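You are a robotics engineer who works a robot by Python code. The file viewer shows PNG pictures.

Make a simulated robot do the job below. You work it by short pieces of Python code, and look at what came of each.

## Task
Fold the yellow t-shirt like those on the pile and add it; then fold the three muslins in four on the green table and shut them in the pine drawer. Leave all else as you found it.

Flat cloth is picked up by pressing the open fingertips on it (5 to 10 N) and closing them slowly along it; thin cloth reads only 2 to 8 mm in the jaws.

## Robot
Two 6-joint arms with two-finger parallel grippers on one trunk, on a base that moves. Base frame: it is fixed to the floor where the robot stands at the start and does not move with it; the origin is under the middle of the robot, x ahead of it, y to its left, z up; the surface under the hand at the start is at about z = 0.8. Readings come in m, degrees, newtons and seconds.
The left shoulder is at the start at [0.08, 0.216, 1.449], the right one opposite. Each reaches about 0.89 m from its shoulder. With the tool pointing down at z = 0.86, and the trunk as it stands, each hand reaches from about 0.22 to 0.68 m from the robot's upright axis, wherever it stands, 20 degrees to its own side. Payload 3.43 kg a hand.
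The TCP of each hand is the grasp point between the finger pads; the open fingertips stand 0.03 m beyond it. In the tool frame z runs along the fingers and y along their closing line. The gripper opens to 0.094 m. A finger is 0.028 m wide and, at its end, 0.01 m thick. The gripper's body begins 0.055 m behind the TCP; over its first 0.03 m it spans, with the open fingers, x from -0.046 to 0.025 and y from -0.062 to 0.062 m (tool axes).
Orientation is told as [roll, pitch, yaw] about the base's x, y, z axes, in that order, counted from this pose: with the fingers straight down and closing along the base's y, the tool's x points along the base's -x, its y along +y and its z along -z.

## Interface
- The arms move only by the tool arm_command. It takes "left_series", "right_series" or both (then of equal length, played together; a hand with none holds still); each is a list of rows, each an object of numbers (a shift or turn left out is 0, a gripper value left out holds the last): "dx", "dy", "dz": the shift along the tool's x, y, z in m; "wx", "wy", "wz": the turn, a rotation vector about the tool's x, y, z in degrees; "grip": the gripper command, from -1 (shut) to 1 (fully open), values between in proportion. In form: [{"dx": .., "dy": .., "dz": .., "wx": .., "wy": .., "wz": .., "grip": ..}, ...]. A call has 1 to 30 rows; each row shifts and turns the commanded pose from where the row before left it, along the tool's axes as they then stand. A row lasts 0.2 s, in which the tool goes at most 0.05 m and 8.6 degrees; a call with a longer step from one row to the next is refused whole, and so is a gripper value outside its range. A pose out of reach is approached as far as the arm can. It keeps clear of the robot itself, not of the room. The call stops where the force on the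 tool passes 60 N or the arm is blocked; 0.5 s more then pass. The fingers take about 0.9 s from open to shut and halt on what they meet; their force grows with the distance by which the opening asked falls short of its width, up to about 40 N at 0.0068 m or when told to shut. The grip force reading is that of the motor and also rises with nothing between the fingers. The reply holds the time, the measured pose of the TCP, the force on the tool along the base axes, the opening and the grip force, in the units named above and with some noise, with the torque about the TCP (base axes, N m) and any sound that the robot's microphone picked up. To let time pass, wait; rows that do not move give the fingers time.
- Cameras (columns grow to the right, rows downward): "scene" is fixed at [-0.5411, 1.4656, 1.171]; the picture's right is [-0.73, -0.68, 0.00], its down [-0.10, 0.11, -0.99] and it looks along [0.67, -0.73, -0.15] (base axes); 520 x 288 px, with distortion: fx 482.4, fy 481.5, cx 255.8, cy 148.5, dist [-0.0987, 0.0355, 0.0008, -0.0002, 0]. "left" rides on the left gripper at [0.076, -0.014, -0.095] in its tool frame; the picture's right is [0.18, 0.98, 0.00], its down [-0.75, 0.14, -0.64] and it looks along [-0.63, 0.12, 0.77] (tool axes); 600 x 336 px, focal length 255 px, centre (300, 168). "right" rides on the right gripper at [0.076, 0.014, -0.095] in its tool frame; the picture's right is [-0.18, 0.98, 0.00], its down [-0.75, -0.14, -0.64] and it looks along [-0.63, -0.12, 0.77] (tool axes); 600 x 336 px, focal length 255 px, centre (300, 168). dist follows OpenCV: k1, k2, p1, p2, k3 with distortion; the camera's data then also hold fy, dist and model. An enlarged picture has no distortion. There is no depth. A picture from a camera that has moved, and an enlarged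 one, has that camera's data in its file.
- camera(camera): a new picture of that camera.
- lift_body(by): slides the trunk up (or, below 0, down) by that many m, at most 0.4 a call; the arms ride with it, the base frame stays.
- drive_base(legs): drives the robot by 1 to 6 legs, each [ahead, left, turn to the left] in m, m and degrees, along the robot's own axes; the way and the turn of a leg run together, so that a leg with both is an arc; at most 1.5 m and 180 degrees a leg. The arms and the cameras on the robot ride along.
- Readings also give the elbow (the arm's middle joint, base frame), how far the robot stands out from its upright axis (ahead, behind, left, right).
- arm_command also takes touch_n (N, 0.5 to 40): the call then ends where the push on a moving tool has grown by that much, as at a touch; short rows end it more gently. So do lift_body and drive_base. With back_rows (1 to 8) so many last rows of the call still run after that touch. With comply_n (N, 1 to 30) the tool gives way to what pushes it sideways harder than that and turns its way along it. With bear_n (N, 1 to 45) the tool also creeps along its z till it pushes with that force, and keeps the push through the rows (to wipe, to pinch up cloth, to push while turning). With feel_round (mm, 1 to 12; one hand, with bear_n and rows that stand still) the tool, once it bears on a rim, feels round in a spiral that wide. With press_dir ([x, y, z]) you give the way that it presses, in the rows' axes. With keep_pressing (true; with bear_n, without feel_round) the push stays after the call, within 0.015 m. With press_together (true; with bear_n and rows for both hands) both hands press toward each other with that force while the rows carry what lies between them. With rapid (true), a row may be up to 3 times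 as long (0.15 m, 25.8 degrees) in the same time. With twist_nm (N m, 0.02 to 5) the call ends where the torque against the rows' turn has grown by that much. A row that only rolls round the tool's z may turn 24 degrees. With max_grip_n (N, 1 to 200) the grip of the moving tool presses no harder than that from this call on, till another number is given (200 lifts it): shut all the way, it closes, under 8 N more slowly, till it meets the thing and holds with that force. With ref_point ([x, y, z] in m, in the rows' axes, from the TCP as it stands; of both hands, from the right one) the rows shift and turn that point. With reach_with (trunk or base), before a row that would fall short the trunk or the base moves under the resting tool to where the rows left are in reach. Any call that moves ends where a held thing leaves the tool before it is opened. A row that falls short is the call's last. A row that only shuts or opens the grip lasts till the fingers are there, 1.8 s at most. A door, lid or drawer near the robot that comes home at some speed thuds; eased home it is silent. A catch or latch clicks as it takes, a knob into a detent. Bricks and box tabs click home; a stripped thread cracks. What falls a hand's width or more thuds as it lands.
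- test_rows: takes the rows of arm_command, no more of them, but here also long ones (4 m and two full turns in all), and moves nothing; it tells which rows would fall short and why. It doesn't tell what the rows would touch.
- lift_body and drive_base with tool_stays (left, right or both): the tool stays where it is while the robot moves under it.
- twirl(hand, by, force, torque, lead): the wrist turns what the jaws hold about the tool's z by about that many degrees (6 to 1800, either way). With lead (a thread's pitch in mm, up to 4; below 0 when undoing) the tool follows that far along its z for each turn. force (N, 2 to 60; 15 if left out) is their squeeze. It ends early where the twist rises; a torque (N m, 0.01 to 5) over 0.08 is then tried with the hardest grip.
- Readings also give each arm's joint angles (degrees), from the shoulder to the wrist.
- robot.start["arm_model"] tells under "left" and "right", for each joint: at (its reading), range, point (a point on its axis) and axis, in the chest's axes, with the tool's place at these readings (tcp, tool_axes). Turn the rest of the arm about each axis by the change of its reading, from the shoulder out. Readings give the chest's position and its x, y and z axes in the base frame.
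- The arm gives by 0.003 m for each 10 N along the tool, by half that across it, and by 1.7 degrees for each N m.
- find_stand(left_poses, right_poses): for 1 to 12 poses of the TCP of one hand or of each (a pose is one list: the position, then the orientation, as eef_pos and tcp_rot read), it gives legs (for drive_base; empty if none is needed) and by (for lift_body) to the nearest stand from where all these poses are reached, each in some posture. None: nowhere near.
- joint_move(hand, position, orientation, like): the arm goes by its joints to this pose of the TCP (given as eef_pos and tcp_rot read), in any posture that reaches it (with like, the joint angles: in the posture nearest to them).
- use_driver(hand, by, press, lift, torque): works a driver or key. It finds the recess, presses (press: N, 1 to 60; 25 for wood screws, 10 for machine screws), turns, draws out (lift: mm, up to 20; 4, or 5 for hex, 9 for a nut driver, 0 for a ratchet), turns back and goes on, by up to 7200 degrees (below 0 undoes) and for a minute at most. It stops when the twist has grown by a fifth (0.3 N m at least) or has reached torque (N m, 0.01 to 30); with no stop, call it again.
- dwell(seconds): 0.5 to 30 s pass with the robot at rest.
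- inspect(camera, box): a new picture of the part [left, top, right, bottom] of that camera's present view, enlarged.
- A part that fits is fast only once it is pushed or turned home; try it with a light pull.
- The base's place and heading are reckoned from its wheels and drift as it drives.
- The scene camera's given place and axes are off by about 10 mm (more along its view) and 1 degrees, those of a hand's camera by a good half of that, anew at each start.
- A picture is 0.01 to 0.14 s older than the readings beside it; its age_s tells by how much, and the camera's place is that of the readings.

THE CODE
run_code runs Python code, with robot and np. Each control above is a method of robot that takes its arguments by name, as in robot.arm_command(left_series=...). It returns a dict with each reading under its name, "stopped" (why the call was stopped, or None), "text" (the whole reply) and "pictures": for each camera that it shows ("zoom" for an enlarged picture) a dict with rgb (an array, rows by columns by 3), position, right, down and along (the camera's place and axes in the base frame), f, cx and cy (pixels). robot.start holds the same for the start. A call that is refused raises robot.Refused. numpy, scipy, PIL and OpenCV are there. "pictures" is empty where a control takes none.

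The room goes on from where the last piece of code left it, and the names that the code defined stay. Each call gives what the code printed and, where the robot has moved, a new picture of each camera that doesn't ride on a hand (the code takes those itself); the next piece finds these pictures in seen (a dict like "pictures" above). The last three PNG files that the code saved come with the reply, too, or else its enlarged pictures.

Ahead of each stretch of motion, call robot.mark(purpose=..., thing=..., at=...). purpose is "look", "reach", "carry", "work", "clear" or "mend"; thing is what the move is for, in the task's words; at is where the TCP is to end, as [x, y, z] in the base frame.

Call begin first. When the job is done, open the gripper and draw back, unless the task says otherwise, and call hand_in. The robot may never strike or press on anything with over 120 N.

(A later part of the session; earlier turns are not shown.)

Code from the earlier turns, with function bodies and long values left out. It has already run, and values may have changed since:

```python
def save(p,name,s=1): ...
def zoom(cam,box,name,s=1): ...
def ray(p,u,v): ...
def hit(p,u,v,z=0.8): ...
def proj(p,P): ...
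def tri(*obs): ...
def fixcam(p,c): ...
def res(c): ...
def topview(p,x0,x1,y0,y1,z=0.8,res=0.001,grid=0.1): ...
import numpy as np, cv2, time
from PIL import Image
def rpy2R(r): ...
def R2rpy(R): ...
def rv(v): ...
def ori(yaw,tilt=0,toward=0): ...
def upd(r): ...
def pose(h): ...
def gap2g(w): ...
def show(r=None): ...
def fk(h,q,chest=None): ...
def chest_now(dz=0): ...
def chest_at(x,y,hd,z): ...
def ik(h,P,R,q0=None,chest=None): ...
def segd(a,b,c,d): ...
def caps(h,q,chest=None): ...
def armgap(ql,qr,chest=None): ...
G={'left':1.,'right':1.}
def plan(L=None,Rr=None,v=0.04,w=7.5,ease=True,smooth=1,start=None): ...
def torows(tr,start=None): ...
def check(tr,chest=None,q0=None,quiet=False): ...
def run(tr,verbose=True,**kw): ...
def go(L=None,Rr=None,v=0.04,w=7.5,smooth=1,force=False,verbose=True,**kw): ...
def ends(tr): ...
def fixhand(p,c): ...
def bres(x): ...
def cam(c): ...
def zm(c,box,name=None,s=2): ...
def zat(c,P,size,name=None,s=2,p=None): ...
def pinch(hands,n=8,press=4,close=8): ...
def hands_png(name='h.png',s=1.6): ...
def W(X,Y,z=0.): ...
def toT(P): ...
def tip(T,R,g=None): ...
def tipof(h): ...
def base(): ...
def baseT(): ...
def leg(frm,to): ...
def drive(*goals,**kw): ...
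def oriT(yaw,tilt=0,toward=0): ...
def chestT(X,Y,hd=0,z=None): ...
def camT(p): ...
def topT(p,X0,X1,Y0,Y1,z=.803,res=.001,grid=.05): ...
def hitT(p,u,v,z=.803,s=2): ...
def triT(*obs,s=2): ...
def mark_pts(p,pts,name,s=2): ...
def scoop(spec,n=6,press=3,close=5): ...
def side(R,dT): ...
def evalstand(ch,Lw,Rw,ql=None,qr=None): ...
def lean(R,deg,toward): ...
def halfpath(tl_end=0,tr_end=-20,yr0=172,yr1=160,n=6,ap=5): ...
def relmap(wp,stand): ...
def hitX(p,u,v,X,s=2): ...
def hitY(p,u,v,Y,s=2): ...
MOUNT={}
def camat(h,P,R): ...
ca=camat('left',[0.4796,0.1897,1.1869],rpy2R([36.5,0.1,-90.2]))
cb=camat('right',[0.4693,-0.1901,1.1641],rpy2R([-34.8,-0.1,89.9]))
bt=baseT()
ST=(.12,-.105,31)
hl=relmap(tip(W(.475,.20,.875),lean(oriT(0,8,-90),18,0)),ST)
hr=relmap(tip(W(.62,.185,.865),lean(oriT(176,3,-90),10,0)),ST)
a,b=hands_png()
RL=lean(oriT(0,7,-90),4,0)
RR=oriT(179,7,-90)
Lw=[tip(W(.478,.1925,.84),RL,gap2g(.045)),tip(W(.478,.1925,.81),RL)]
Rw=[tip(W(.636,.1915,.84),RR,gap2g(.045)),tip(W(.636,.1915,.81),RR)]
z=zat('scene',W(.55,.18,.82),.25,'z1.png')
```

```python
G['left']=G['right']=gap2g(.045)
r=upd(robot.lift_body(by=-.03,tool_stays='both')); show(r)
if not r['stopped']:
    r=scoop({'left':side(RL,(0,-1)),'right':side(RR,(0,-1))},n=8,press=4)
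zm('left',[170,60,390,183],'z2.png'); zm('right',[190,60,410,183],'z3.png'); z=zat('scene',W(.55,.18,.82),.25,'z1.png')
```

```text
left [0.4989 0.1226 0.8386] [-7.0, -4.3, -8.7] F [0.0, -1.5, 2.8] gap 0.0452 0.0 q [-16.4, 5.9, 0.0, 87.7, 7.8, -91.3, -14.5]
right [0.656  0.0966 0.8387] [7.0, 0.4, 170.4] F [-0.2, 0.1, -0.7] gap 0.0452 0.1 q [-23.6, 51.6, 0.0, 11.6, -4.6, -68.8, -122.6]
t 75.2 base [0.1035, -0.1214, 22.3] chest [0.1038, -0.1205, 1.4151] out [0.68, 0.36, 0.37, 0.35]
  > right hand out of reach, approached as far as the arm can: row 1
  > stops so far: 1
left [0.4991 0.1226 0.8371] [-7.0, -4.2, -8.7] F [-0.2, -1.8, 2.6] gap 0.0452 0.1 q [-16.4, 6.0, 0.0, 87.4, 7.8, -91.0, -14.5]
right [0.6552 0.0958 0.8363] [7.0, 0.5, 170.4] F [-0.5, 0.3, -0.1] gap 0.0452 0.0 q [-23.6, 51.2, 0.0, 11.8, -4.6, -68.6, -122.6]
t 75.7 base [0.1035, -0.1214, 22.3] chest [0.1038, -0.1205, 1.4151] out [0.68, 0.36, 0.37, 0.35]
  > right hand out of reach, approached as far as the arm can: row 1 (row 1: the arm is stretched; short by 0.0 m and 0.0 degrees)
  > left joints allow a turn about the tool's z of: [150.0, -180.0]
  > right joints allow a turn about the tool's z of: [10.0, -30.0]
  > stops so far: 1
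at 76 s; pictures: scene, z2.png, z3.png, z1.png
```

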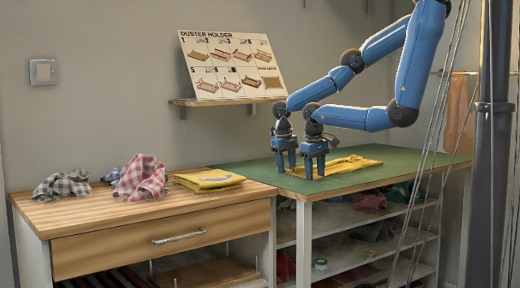

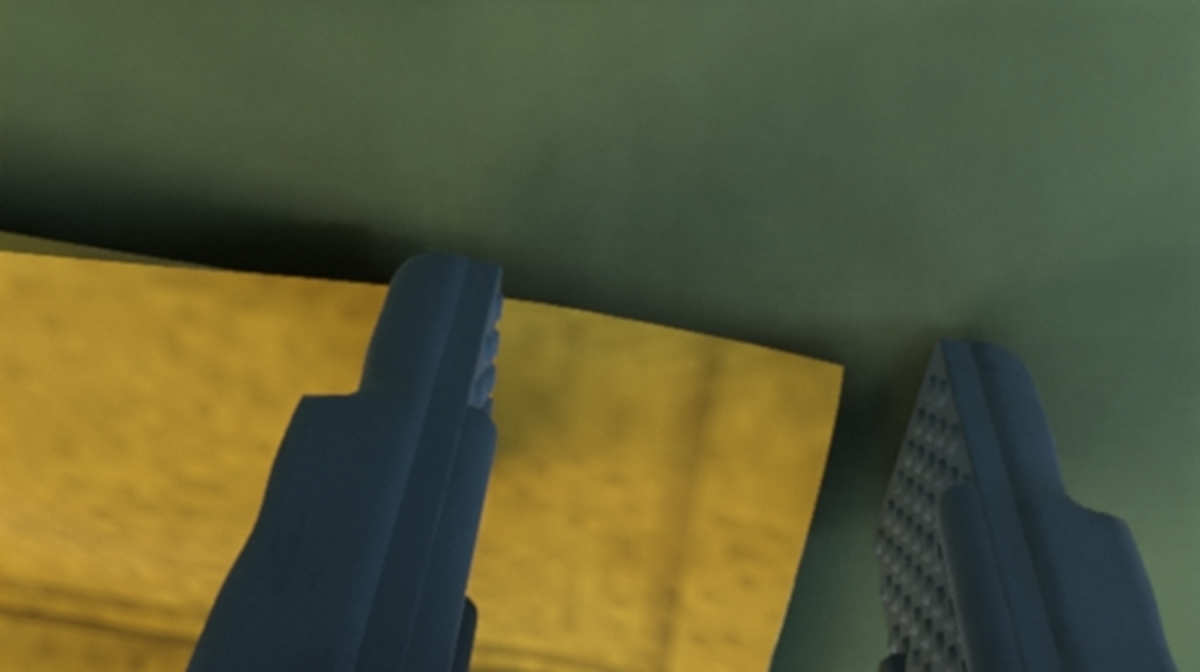

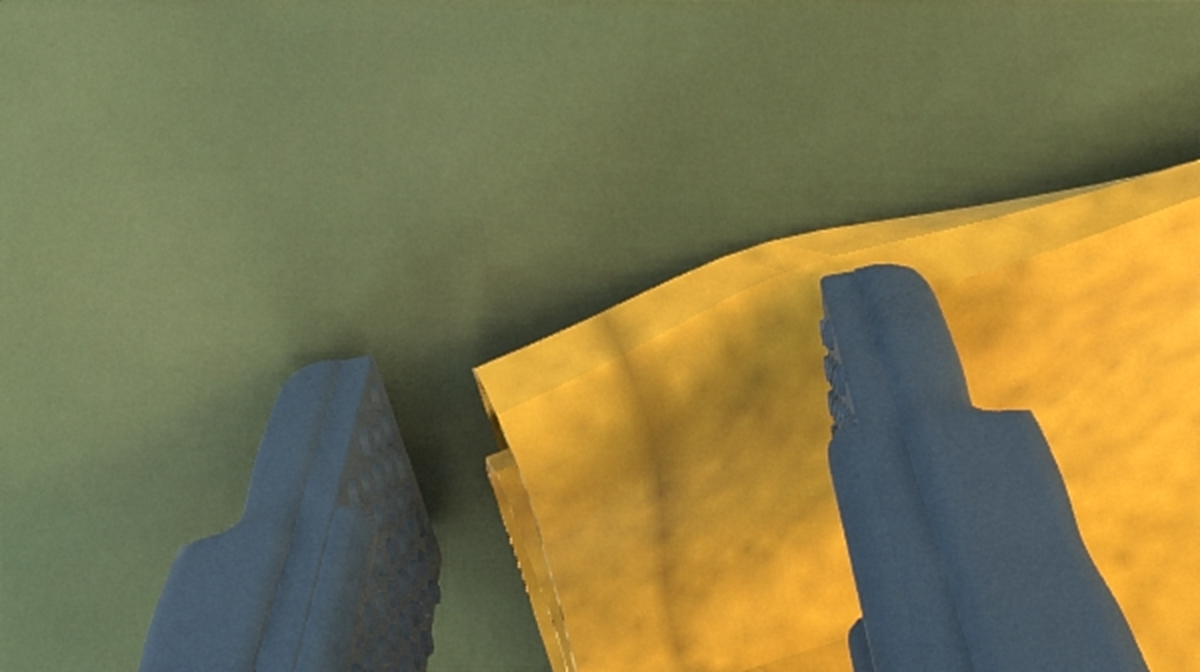

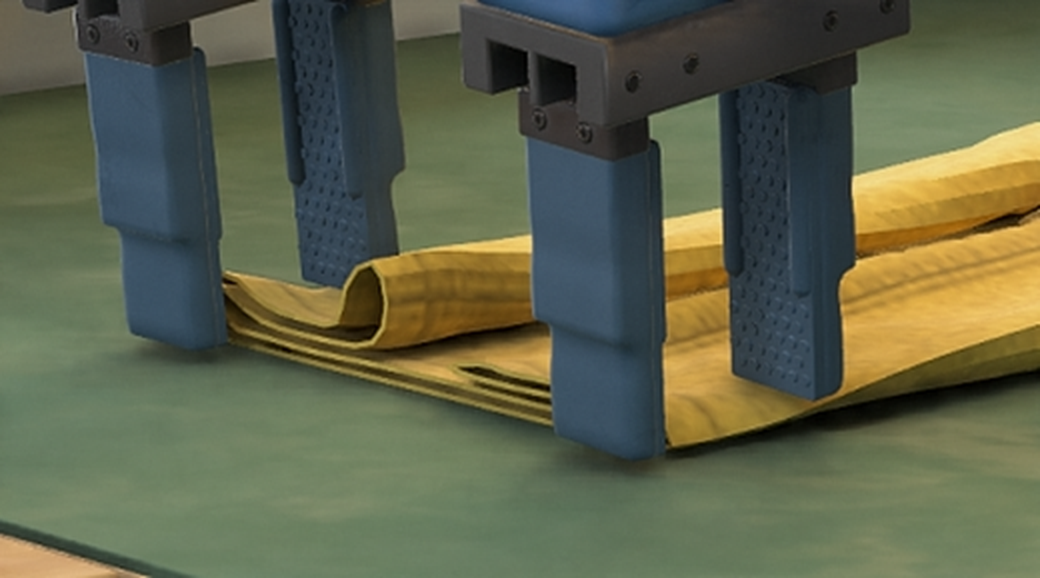

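```python
G['left']=G['right']=gap2g(.045)
robot.mark(purpose='mend',thing='yellow t-shirt: gain reach for the far hem corner',at=W(.478,.1925,.838).tolist())
r=go([tip(W(.479,.1925,.843),RL)],[tip(W(.637,.1915,.843),RR)],v=.03,smooth=0)
r=upd(robot.lift_body(by=-.034)); show(r)
robot.mark(purpose='work',thing='yellow t-shirt: pinch the hem corners',at=W(.478,.172,.836).tolist())
if not r['stopped']:
    r=scoop({'left':side(RL,(0,-1)),'right':side(RR,(0,-1))},n=8,press=4)
zm('left',[170,60,390,183],'z2.png'); zm('right',[190,60,410,183],'z3.png'); z=zat('scene',W(.55,.18,.82),.25,'z1.png')
```

```text
left rows 2 bad [] err [0. 0.] qmin [-17.   6.   0.  90.   8. -97. -14.] qmax [-16.   6.   0.  93.   8. -94. -13.] step 3.0 lowest link 0.922
right rows 2 bad [] err [0. 0.] qmin [ -23.   42.    0.   30.   -4.  -85. -124.] qmax [ -23.   44.    0.   37.   -4.  -80. -124.] step 7.0 lowest link 0.922
arm gap 0.046 at 1
left [0.501  0.1209 0.8722] [-7.0, -3.8, -8.7] F [-0.2, -1.3, 0.8] gap 0.0452 0.1 q [-16.7, 6.5, 0.0, 93.1, 7.7, -97.6, -13.3]
right [0.6604 0.0963 0.872 ] [7.1, -0.3, 170.4] F [-0.3, -1.0, -1.6] gap 0.0452 0.0 q [-23.1, 43.0, 0.0, 35.6, -3.9, -84.5, -124.5]
t 76.6 base [0.1035, -0.1214, 22.3] chest [0.1038, -0.1207, 1.4147] out [0.69, 0.36, 0.37, 0.35]
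  > left joints allow a turn about the tool's z of: [150.0, -180.0]
  > right joints allow a turn about the tool's z of: [290.0, -40.0]
  > stops so far: 1
wall 4.1
left [0.5008 0.121  0.8392] [-6.9, -3.9, -8.7] F [-0.5, -0.1, 0.5] gap 0.0452 0.0 q [-16.6, 6.5, 0.0, 93.3, 7.8, -97.6, -13.3]
right [0.66  0.096 0.839] [7.1, -0.3, 170.4] F [-0.1, 0.3, -0.4] gap 0.0452 0.0 q [-23.1, 42.8, 0.0, 36.0, -3.9, -84.8, -124.5]
t 77.7 base [0.1035, -0.1214, 22.3] chest [0.1032, -0.1209, 1.3807] out [0.69, 0.36, 0.37, 0.35]
  > stops so far: 1
left [0.4984 0.1003 0.8326] [-6.9, -4.0, -8.7] F [0.4, 3.3, 6.1] gap 0.0031 37.6 q [-19.7, 5.8, 0.0, 92.9, 7.6, -96.1, -10.5]
right [0.6569 0.0786 0.8333] [6.5, -0.1, 170.4] F [0.8, 6.0, 6.5] gap 0.009 6.2 q [-21.9, 37.8, 0.0, 44.2, -3.7, -87.3, -125.9]
t 80.6 base [0.1035, -0.1213, 22.3] chest [0.1026, -0.1201, 1.3807] out [0.68, 0.36, 0.37, 0.35]
  > left joints allow a turn about the tool's z of: [160.0, -180.0]
  > right joints allow a turn about the tool's z of: [290.0, -40.0]
  > stops so far: 1
at 81 s; pictures: scene, z2.png, z3.png, z1.png
```

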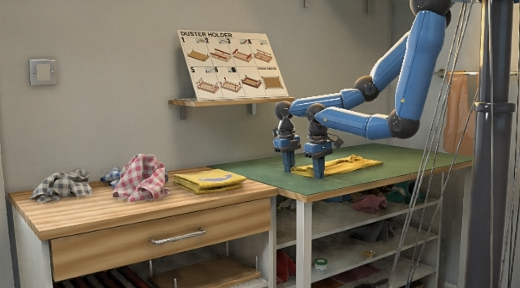

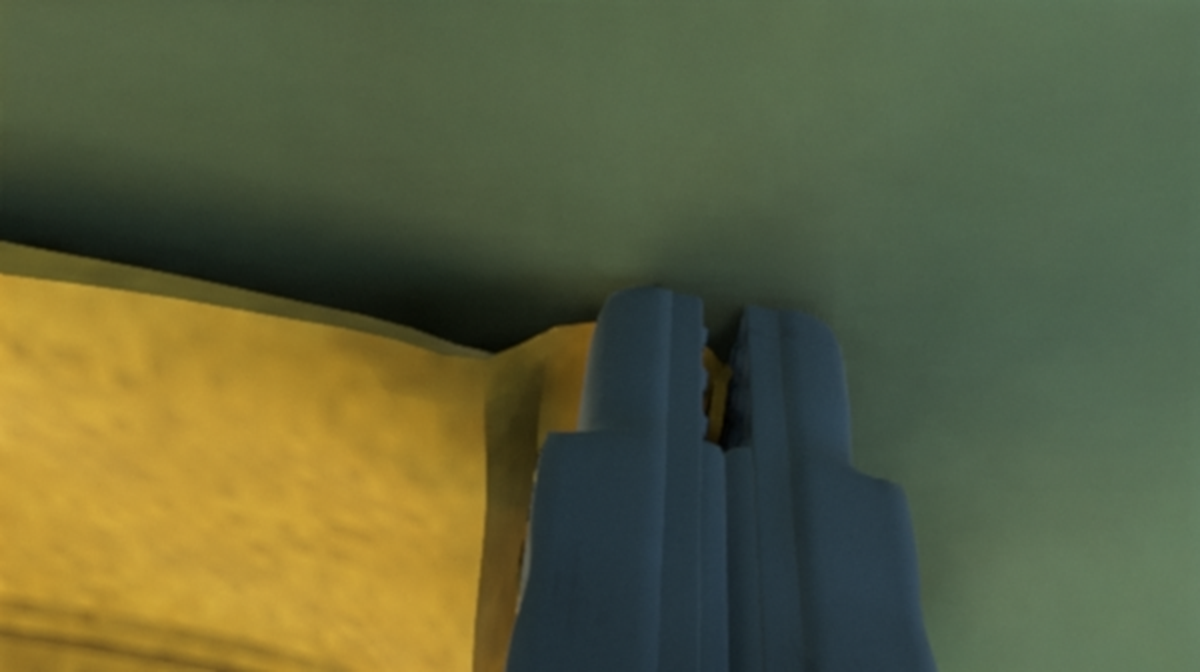

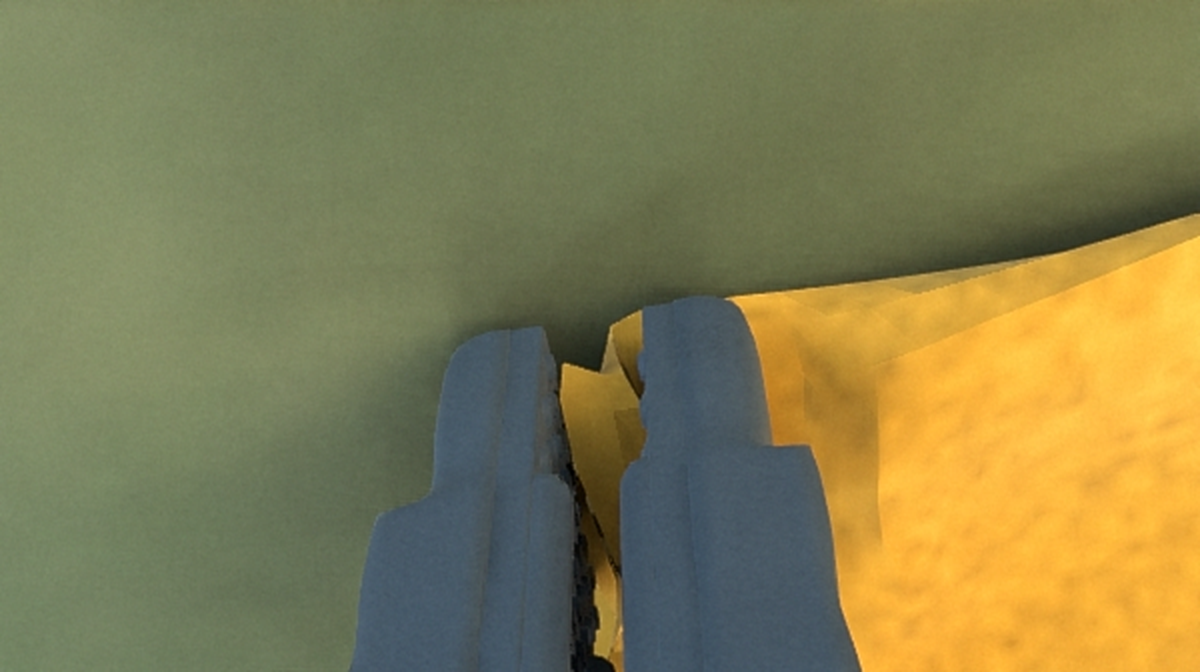

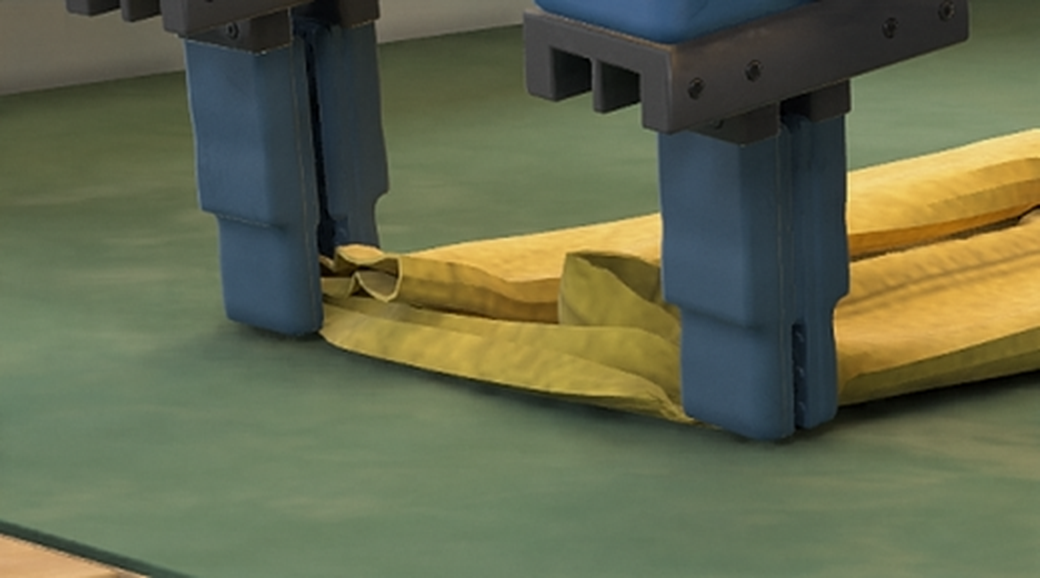

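```python
r=upd(robot.arm_command(right_series=[dict(grip=-1.)])); show(r)
print(toT(tipof('left')),toT(tipof('right')))
robot.mark(purpose='work',thing='yellow t-shirt: fold it in half',at=W(.5,-.19,.855).tolist())
Lw=[tip(W(.479,.168,.835),lean(oriT(0,8,-90),10,0)),tip(W(.481,.125,.88),lean(oriT(0,14,-90),18,0))]
Rw=[tip(W(.636,.169,.835),lean(oriT(179,7,-90),7,0)),tip(W(.635,.125,.88),lean(oriT(177,8,-90),13,0))]
r=go(Lw,Rw,v=.02)
z=zat('scene',W(.55,.12,.85),.35,'z1.png'); a,b=hands_png()
```

```text
left [0.4984 0.1004 0.8326] [-7.0, -4.0, -8.7] F [0.3, 3.3, 6.0] gap 0.0031 38.0 q [-19.7, 5.8, 0.0, 92.9, 7.6, -96.1, -10.5]
right [0.6569 0.0786 0.8333] [6.5, 0.0, 170.4] F [0.3, 6.1, 6.7] gap 0.009 5.4 q [-22.0, 37.9, 0.0, 44.2, -3.7, -87.3, -125.8]
t 81.0 base [0.1035, -0.1214, 22.3] chest [0.1026, -0.1199, 1.3807] out [0.68, 0.36, 0.37, 0.35]
  > right joints allow a turn about the tool's z of: [290.0, -40.0]
  > stops so far: 1
[0.4796 0.171  0.8029] [0.6374 0.1737 0.8035]
left rows 6 bad [] err [0. 0.] qmin [-21.  -1.   0.  98.   9. -96. -11.] qmax [-19.   4.   0. 112.  17. -95.  -8.] step 5.0 lowest link 0.917
right rows 6 bad [] err [0. 0.] qmin [ -24.   23.    0.   54.  -16. -103. -125.] qmax [ -23.   34.    0.   81.   -7.  -92. -124.] step 8.0 lowest link 0.918
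arm gap 0.042 at 0
left [0.4871 0.0582 0.9063] [-13.9, -17.7, -8.8] F [-0.2, -1.2, 0.0] gap 0.0031 37.8 q [-21.1, -1.4, 0.0, 112.2, 16.8, -95.5, -8.2]
right [0.6409 0.0292 0.9053] [7.9, 13.2, 168.1] F [-0.8, 0.1, -1.2] gap 0.0082 4.5 q [-24.0, 23.2, 0.0, 80.9, -15.8, -103.4, -124.8]
t 82.7 base [0.1035, -0.1214, 22.3] chest [0.1042, -0.1205, 1.3806] out [0.62, 0.36, 0.37, 0.35]
  > left joints allow a turn about the tool's z of: [160.0, -100.0]
  > right joints allow a turn about the tool's z of: [290.0, -40.0]
  > stops so far: 1
wall 15.8
at 83 s; pictures: scene, z1.png, h.png
```

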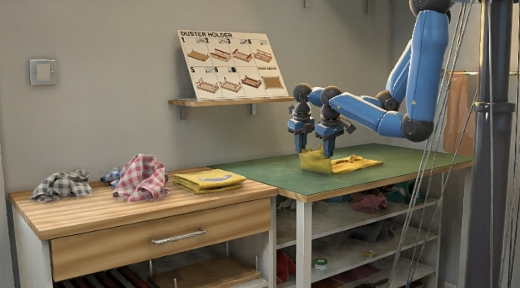

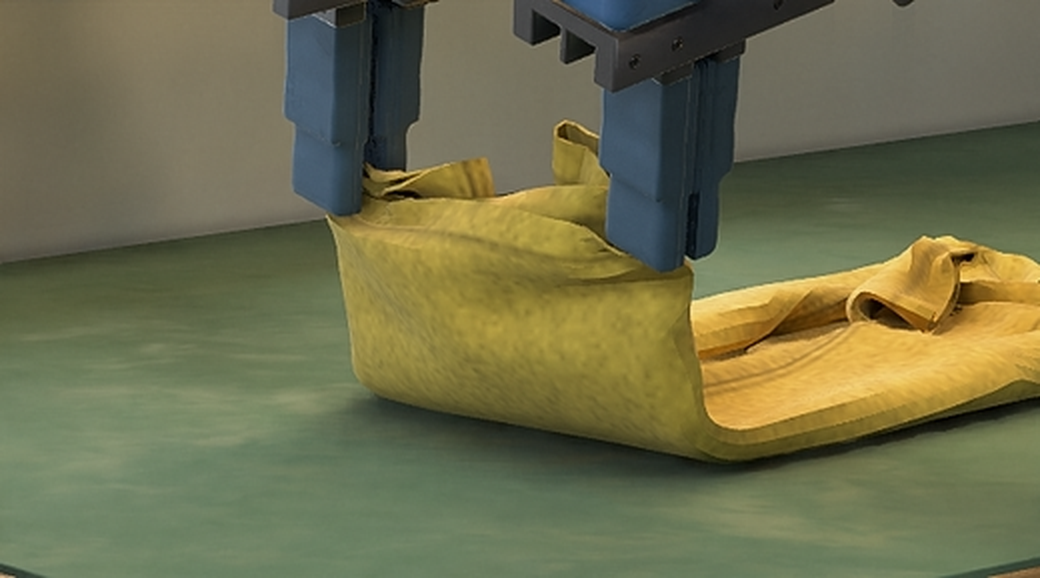

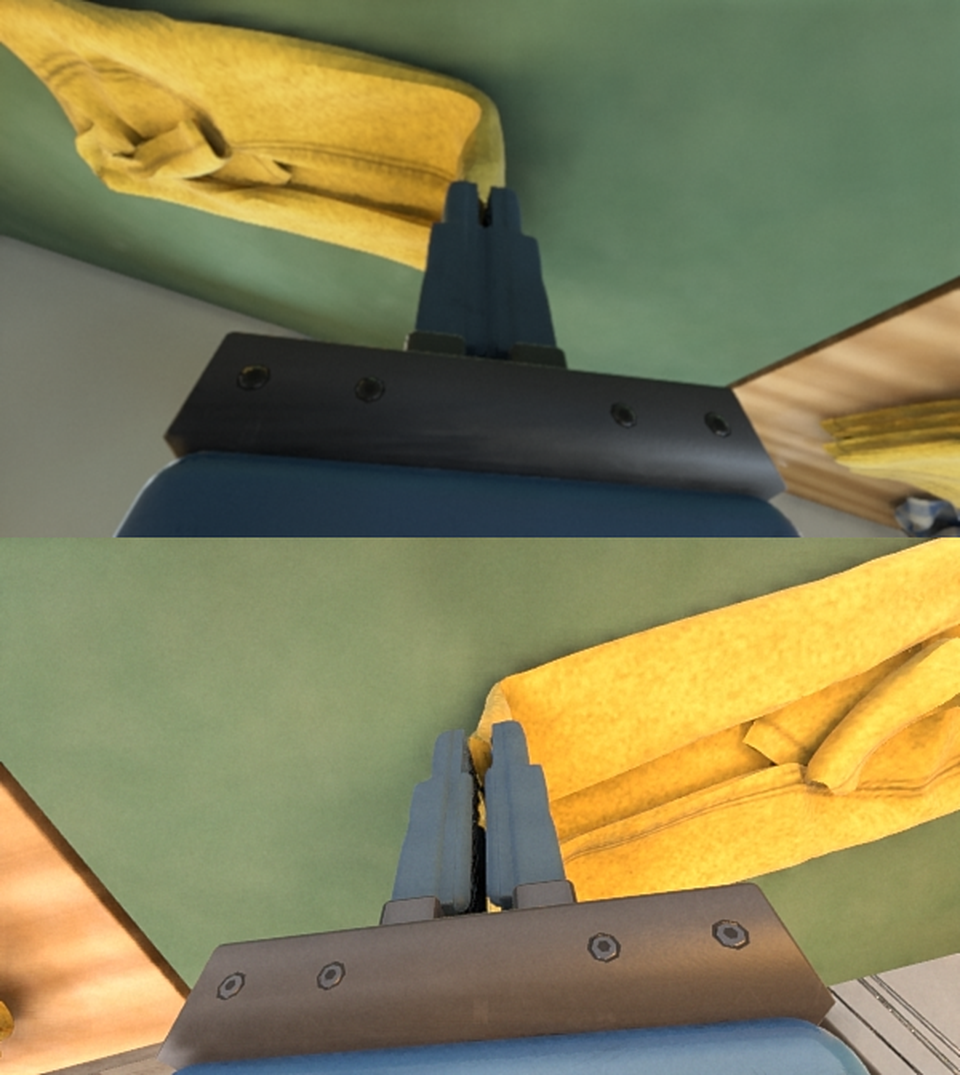

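```python
Lw=[];Rw=[]
for Y,zz,f,tl,al,tr_,ar,yw in((.05,.905,.35,18,18,3,13,174),(-.03,.945,.55,20,18,-5,12,171),(-.11,.92,.75,19,15,-14,8,167),(-.165,.868,.92,16,11,-22,3,164),(-.185,.836,1,14,8,-25,0,163)):
    Lw.append(tip(W(.480+.015*f,Y-.004*f,zz-.004*f),lean(oriT(0,tl,-90),al,0)))
    Rw.append(tip(W(.635+.014*f,Y+.004*f,zz),lean(oriT(yw,tr_,-90),ar,0)))
tr=plan(Lw,Rw,v=.025); ok,_=check(tr); print(robot.test_rows(**torows(tr))['text'])
if ok: r=run(tr)
z=zat('scene',W(.57,-.1,.83),.4,'z1.png'); a,b=hands_png()
```

```text
left rows 17 bad [] err [0. 0.] qmin [-64.  -1.   0.  82.   7. -98.  -5.] qmax [-24.  17.   0. 117.  18. -85.  33.] step 6.0 lowest link 0.925
right rows 17 bad [] err [0. 0.] qmin [ -22.   -2.    0.   88.  -15. -111. -163.] qmax [  36.   20.    0.  121.   26. -103. -127.] step 6.0 lowest link 0.921
arm gap 0.018 at 12
left hand would fall short: row 12, 13, 14, 15, 16, 17 (row 12: the arm would meet the robot's body; short by 0.006 m and 0.0 degrees; no clear posture reaches the last pose from here; it does with the base 0.0 m ahead and -0.2 to the left; with reach_with the robot looks for a place from which the rows are in reach)
left [ 0.4615 -0.1882  0.9327] [-18.4, -14.4, -8.8] F [-0.4, -2.1, 1.8] gap 0.0031 37.8 q [-56.8, 8.7, 0.0, 104.8, 10.5, -92.7, 25.9]
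right [ 0.6155 -0.2275  0.9328] [-17.5, 2.6, 158.1] F [-1.3, 0.2, -0.4] gap 0.0035 27.6 q [20.6, -1.9, 0.0, 118.8, 15.6, -106.8, -151.0]
t 85.6 base [0.1035, -0.1214, 22.3] chest [0.1038, -0.1211, 1.3807] out [0.48, 0.36, 0.37, 0.4]
  > left hand out of reach, approached as far as the arm can: row 12 (row 12: the arm would meet the robot's body; short by 0.006 m and 0.0 degrees)
  > left joints allow a turn about the tool's z of: [190.0, -140.0]
  > right joints allow a turn about the tool's z of: [320.0, -20.0]
  > stops so far: 1
wall 34.3
at 86 s; pictures: scene, z1.png, h.png
```

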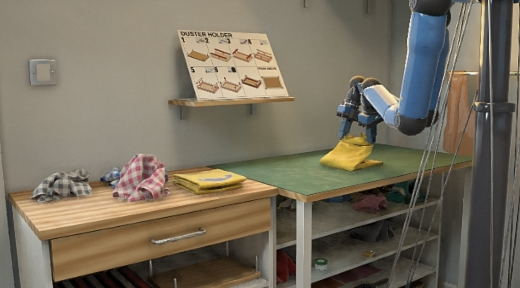

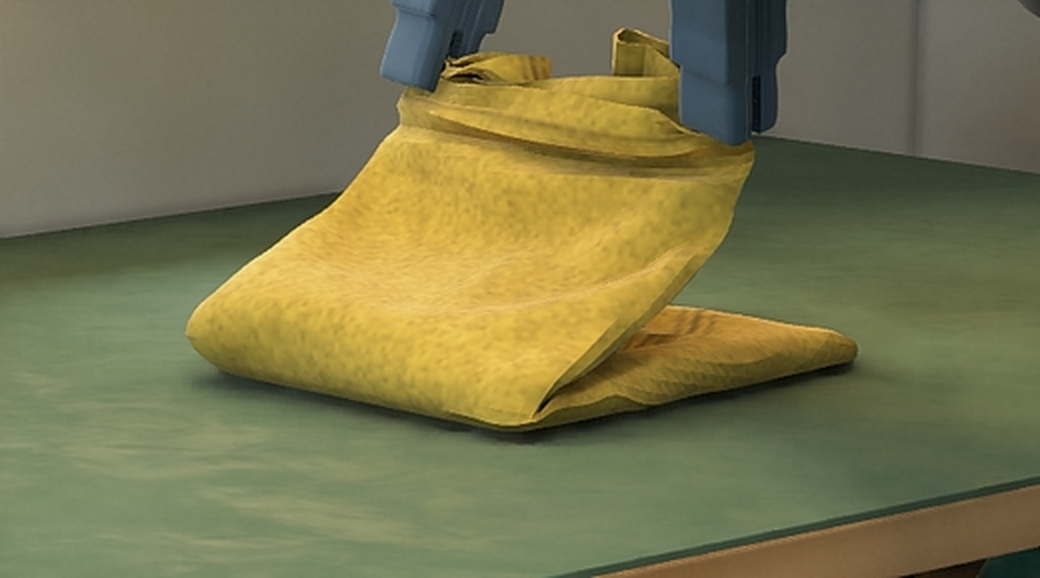

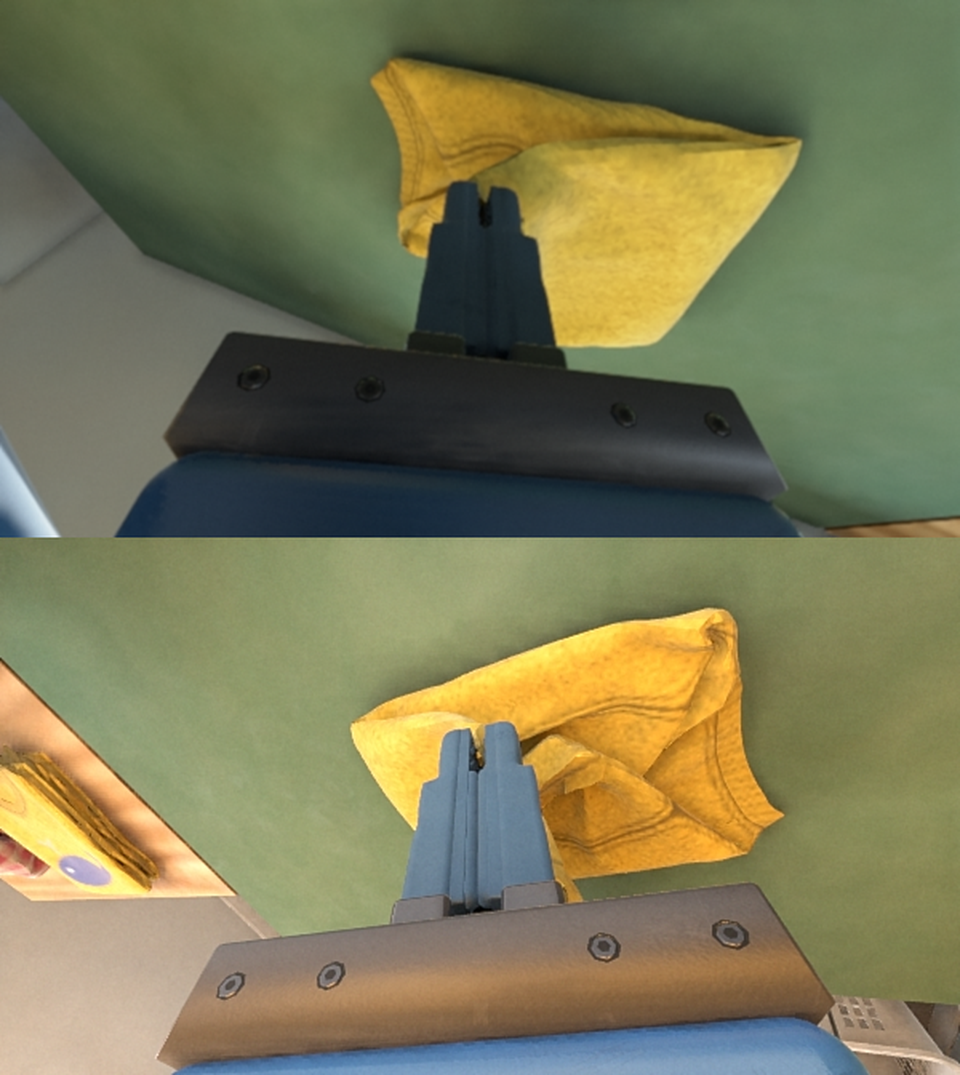

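```python
def tested(tr):
    rows=torows(tr); n=len(next(iter(rows.values())))
    if n>30:
        k=int(np.ceil(n/30)); sub={h:v[k-1::k]+([v[-1]] if n%k else []) for h,v in tr.items()}; rows=torows(sub)
    return robot.test_rows(**rows)['text']
def go(L=None,Rr=None,v=0.04,w=7.5,smooth=1,force=False,verbose=True,**kw):
    tr=plan(L,Rr,v,w,smooth=smooth); ok,_=check(tr,quiet=not verbose); t=tested(tr)
    if ('short' in t or not ok) and not force:
        print(t)
        if not verbose: check(tr)
        raise Exception('plan not reachable')
    return run(tr,verbose,**kw)
print(toT(tipof('left')),toT(tipof('right')))
for tl,al,tr_ in((14,8,-25),(5,3,-30),(25,0,-25),(0,0,-30),(10,-5,-35),(30,10,-25)):
    Lw=[tip(W(.494,-.169,.864),lean(oriT(0,(tl+18)/2,-90),(al+12)/2,0)),tip(W(.495,-.189,.832),lean(oriT(0,tl,-90),al,0))]
    Rw=[tip(W(.648,-.161,.868),oriT(164,(tr_-18)/2,-90)),tip(W(.649,-.181,.836),oriT(163,tr_,-90))]
    tr=plan(Lw,Rw,v=.025); ok,q=check(tr,quiet=True); print(tl,al,tr_,ok,q['left'].round(),armgap(q['left'],q['right']).round(3),tested(tr)[:160])
```

```text
[ 0.4917 -0.1257  0.9051] [ 0.6462 -0.1233  0.9042]
14 8 -25 True [-64.  17.   0.  82.   7. -85.  33.] 0.024 left hand would fall short: row 1, 2, 3, 4, 5 (row 1: the arm would meet the robot's body; short by 0.025 m and 2.0 degrees; no clear posture reaches the last p
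5 3 -30 True [-67.  23.   0.  74.   2. -92.  36.] 0.01 left hand would fall short: row 1, 2, 3, 4, 5, 6 (row 1: the arm would meet the robot's body; short by 0.02 m and 3.0 degrees; no clear posture reaches the last
25 0 -25 True [-58.  18.   0.  78.  22. -85.  27.] 0.041 left hand would fall short: row 1, 2 (row 1: the arm would meet the robot's body; short by 0.023 m and 3.0 degrees; no clear posture reaches the last pose from 
0 0 -30 True [-68.  28.   0.  67.   0. -95.  37.] -0.005 left hand would fall short: row 1, 2, 3, 4, 5, 6 (row 1: the arm would meet the robot's body; short by 0.021 m and 4.0 degrees; no clear posture reaches the las
10 -5 -35 True [-63.  26.   0.  69.  11. -94.  33.] 0.03 left hand would fall short: row 1, 2, 3, 4, 5, 6 (row 1: the arm would meet the robot's body; short by 0.02 m and 4.0 degrees; no clear posture reaches the last
30 10 -25 True [-58.  11.   0.  85.  23. -75.  22.] 0.046 left hand would fall short: row 1, 2 (row 1: the arm would meet the robot's body; short by 0.023 m and 3.0 degrees; no clear posture reaches the last pose from
at 86 s; pictures: scene
```

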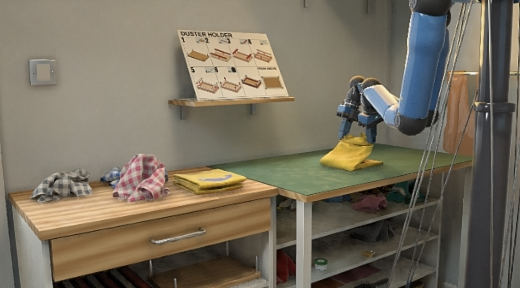

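```python
ST=(.08,-.13,12)
Lw=[tip(W(.494,-.169,.864),lean(oriT(0,14,-90),10,0)),tip(W(.495,-.189,.832),lean(oriT(0,10,-90),8,0))]
Rw=[tip(W(.648,-.161,.868),oriT(167,-22,-90)),tip(W(.649,-.181,.836),oriT(168,-25,-90))]
ev=evalstand(chestT(*ST),[pose('left')]+Lw,[pose('right')]+Rw); print(ev)
if ev[0]<1 and ev[1].min()>.02:
    r=drive(ST,tool_stays='both')
    print(toT(tipof('left')),toT(tipof('right')))
    if not r['stopped']: r=go(Lw,Rw,v=.02)
z=zat('scene',W(.57,-.1,.83),.4,'z1.png'); a,b=hands_png()
Image.fromarray(np.hstack([topT(a,.42,.72,-.27,.08,z=.812,res=.0006),topT(b,.42,.72,-.27,.08,z=.812,res=.0006)])).save('t1.png')
```

```text
(np.float64(0.0), array([0.043, 0.045, 0.049]), array([90., 83.]), array([ -94., -101.]), np.float64(-159.0))
left [ 0.4607 -0.1882  0.9326] [-18.3, -14.1, -8.7] F [-0.4, -1.5, 0.3] gap 0.0031 37.4 q [-36.8, 2.6, 0.0, 112.5, 10.8, -94.7, 25.5]
right [ 0.6147 -0.2276  0.9325] [-17.4, 2.3, 157.8] F [0.1, -0.7, -0.3] gap 0.0035 28.0 q [-5.9, 15.3, 0.0, 97.1, 13.9, -101.0, -145.1]
t 89.5 base [0.0586, -0.1438, 3.2] chest [0.059, -0.1398, 1.3806] out [0.62, 0.37, 0.35, 0.38]
  > stops so far: 1
baseT [ 0.0797 -0.1333 11.9   ]
[ 0.4908 -0.1258  0.905 ] [ 0.6453 -0.1235  0.9039]
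left rows 6 bad [] err [0. 0.] qmin [-47.   4.   0.  90.   4. -94.  28.] qmax [-39.  12.   0. 109.   9. -89.  35.] step 5.0 lowest link 0.927
right rows 6 bad [] err [0. 0.] qmin [  -3.   15.    0.   83.   17. -100. -160.] qmax [   6.   16.    0.   95.   25.  -95. -147.] step 3.0 lowest link 0.921
arm gap 0.043 at 0
left [ 0.4581 -0.2555  0.8615] [-10.3, -8.2, -8.8] F [0.4, -0.2, 1.2] gap 0.0031 37.7 q [-46.9, 11.5, 0.0, 90.3, 3.8, -89.2, 34.5]
right [ 0.6123 -0.2894  0.8627] [-24.4, -5.1, 160.3] F [-0.9, 2.0, 0.7] gap 0.0035 27.3 q [6.3, 15.0, 0.0, 83.2, 25.0, -95.1, -159.4]
t 91.1 base [0.0586, -0.1438, 3.2] chest [0.0592, -0.1395, 1.3806] out [0.63, 0.37, 0.35, 0.38]
  > left joints allow a turn about the tool's z of: [200.0, -130.0]
  > right joints allow a turn about the tool's z of: [330.0, -10.0]
  > stops so far: 1
wall 30.9
at 91 s; pictures: scene, z1.png, h.png, t1.png
```

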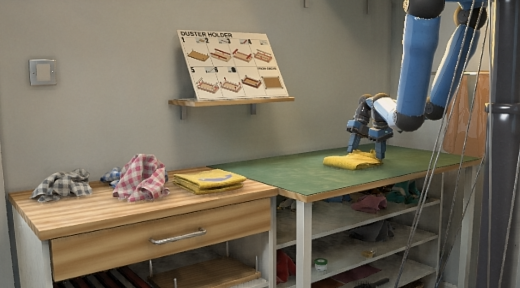

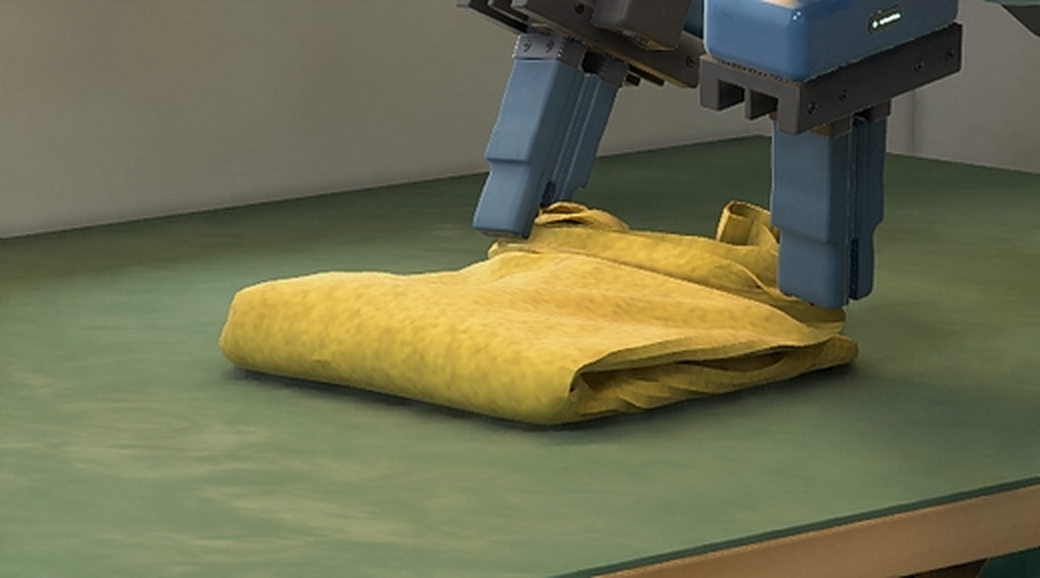

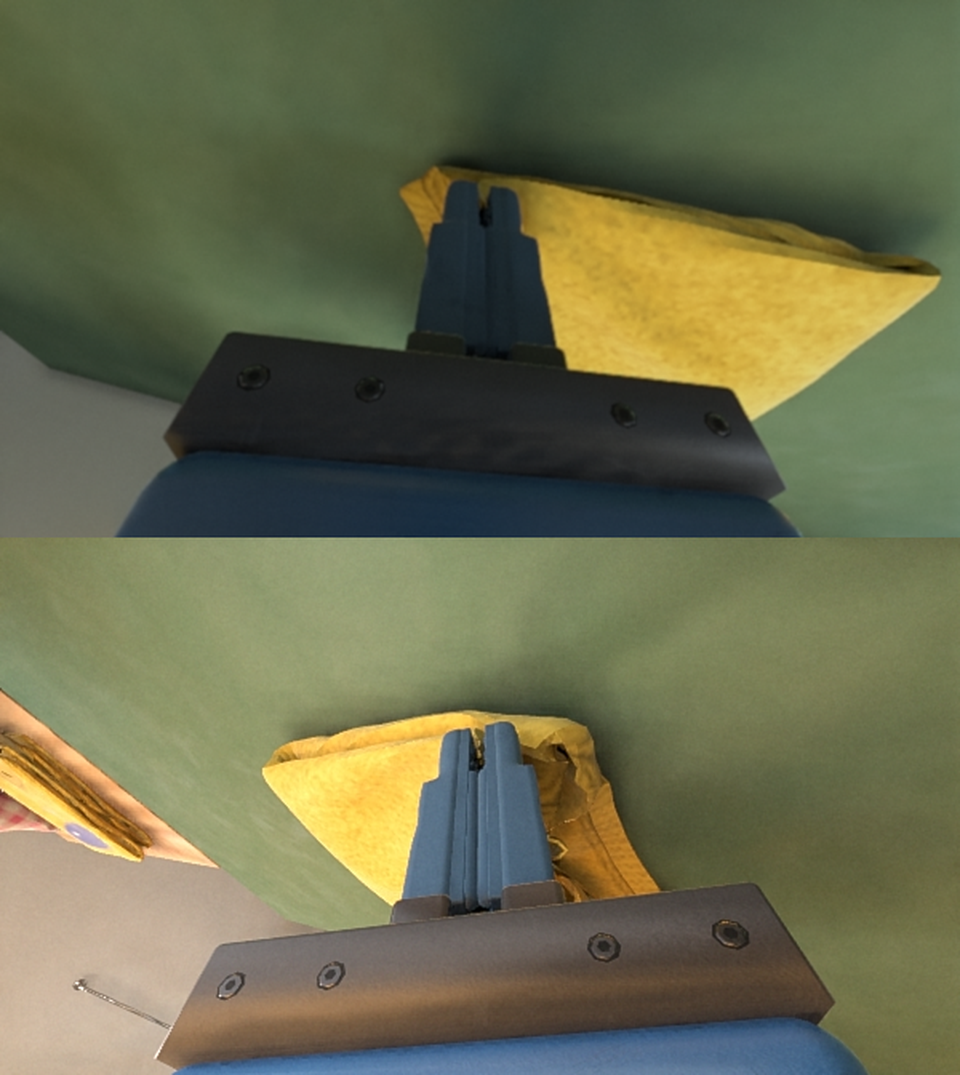

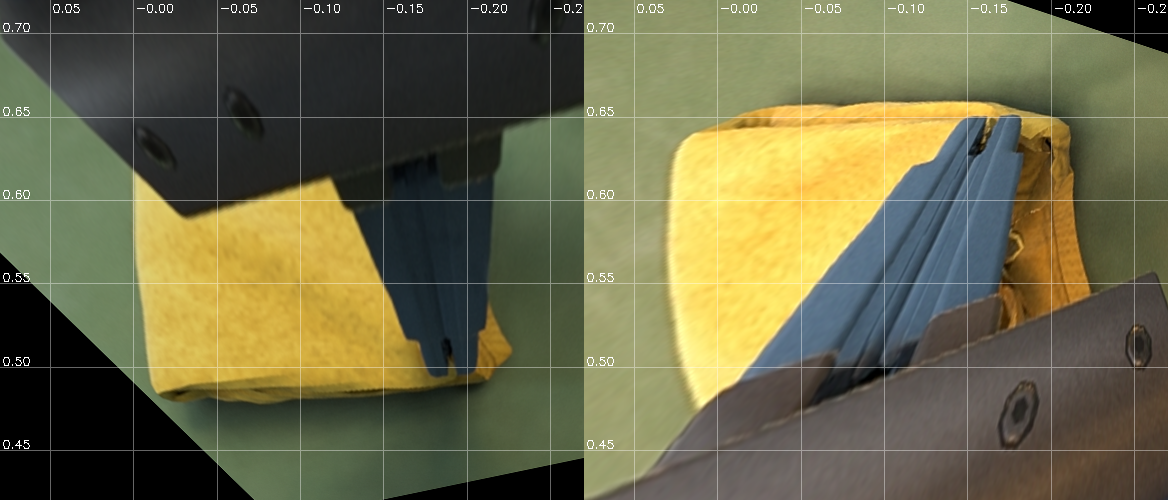

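```python
robot.mark(purpose='clear',thing='yellow t-shirt',at=W(.55,.03,.92).tolist())
Lw=[tip(W(.495,-.203,.833),lean(oriT(0,8,-90),8,0),gap2g(.024)),tip(W(.495,-.218,.872),lean(oriT(0,8,-90),8,0),gap2g(.03)),tip(W(.51,-.12,.91),lean(oriT(0,15,-90),8,0),gap2g(.045)),tip(W(.555,-.005,.90),lean(oriT(0,25,-90),3,0),gap2g(.056))]
Rw=[tip(W(.649,-.195,.838),oriT(168,-25,-90),gap2g(.024)),tip(W(.647,-.218,.877),oriT(166,-22,-90),gap2g(.03)),tip(W(.61,-.27,.92),oriT(135,-5,-90),gap2g(.06)),tip(W(.55,-.27,.94),oriT(95,15,0),gap2g(.08))]
r=go(Lw,Rw,v=[.006,.02,.04,.04])
z=zat('scene',W(.57,-.1,.83),.4,'z1.png'); a,b=hands_png()
Image.fromarray(np.hstack([topT(a,.42,.72,-.27,.08,z=.812,res=.0006),topT(b,.42,.72,-.27,.08,z=.812,res=.0006)])).save('t1.png')
```

```text
left rows 17 bad [] err [0. 0.] qmin [ -50.    9.    0.   88.    1. -105.    8.] qmax [-12.  15.   0. 106.  26. -89.  38.] step 4.0 lowest link 0.927
right rows 17 bad [9, 10, 11] err [3.8 2.1] qmin [   1.   -4.    0.   83.   -3. -114. -160.] qmax [  9.  15.   0. 129.  25. -95. -86.] step 7.0 lowest link 0.921
arm gap 0.031 at 4
right hand would fall short: row 10 (row 10: joint 5 at its end (1 is at the shoulder); short by 0.009 m and 3.0 degrees; another posture of the arm reaches the last pose; with reach_with the robot looks for a place from which the rows are in reach)
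Traceback (most recent call last):
  File "code46", line 5, in <module>
    r=go(Lw,Rw,v=[.006,.02,.04,.04])
  File "code44", line 12, in go
    raise Exception('plan not reachable')
Exception: plan not reachable
at 91 s; pictures: scene
```

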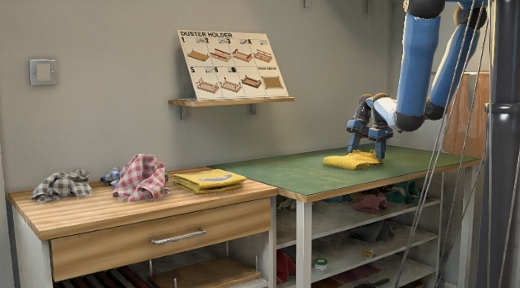

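```python
Rw=[tip(W(.649,-.195,.838),oriT(168,-25,-90),gap2g(.024)),tip(W(.647,-.218,.877),oriT(166,-22,-90),gap2g(.03)),tip(W(.63,-.28,.915),lean(oriT(135,-12,-90),12,0),gap2g(.06)),tip(W(.59,-.28,.94),oriT(95,20,0),gap2g(.08))]
r=go(Lw,Rw,v=[.006,.02,.04,.04])
z=zat('scene',W(.57,-.1,.83),.4,'z1.png'); a,b=hands_png()
Image.fromarray(np.hstack([topT(a,.42,.72,-.27,.08,z=.812,res=.0006),topT(b,.42,.72,-.27,.08,z=.812,res=.0006)])).save('t1.png')
```

```text
left rows 16 bad [] err [0. 0.] qmin [ -50.    9.    0.   89.    1. -105.    8.] qmax [-12.  15.   0. 106.  26. -89.  38.] step 4.0 lowest link 0.927
right rows 16 bad [] err [0. 0.] qmin [   4.   -2.    0.   83.   -3. -105. -160.] qmax [ 12.  15.   0. 125.  25. -95. -88.] step 8.0 lowest link 0.921
arm gap 0.032 at 4
left [ 0.5474 -0.0766  0.9273] [-24.8, -2.9, -8.6] F [-0.1, -1.5, 0.5] gap 0.0542 0.1 q [-12.6, 13.3, 0.0, 97.3, 25.7, -105.6, 8.3]
right [ 0.531  -0.3651  0.9688] [-20.0, 1.5, 86.3] F [0.0, 0.4, -1.0] gap 0.08 0.1 q [4.1, -1.9, 0.0, 125.4, -2.5, -103.5, -88.4]
t 94.7 base [0.0586, -0.1438, 3.2] chest [0.0592, -0.1399, 1.3806] out [0.55, 0.37, 0.35, 0.38]
  > left joints allow a turn about the tool's z of: [180.0, -160.0]
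  > right joints allow a turn about the tool's z of: [260.0, -80.0]
  > stops so far: 1
wall 23.8
at 95 s; pictures: scene, z1.png, h.png, t1.png
```

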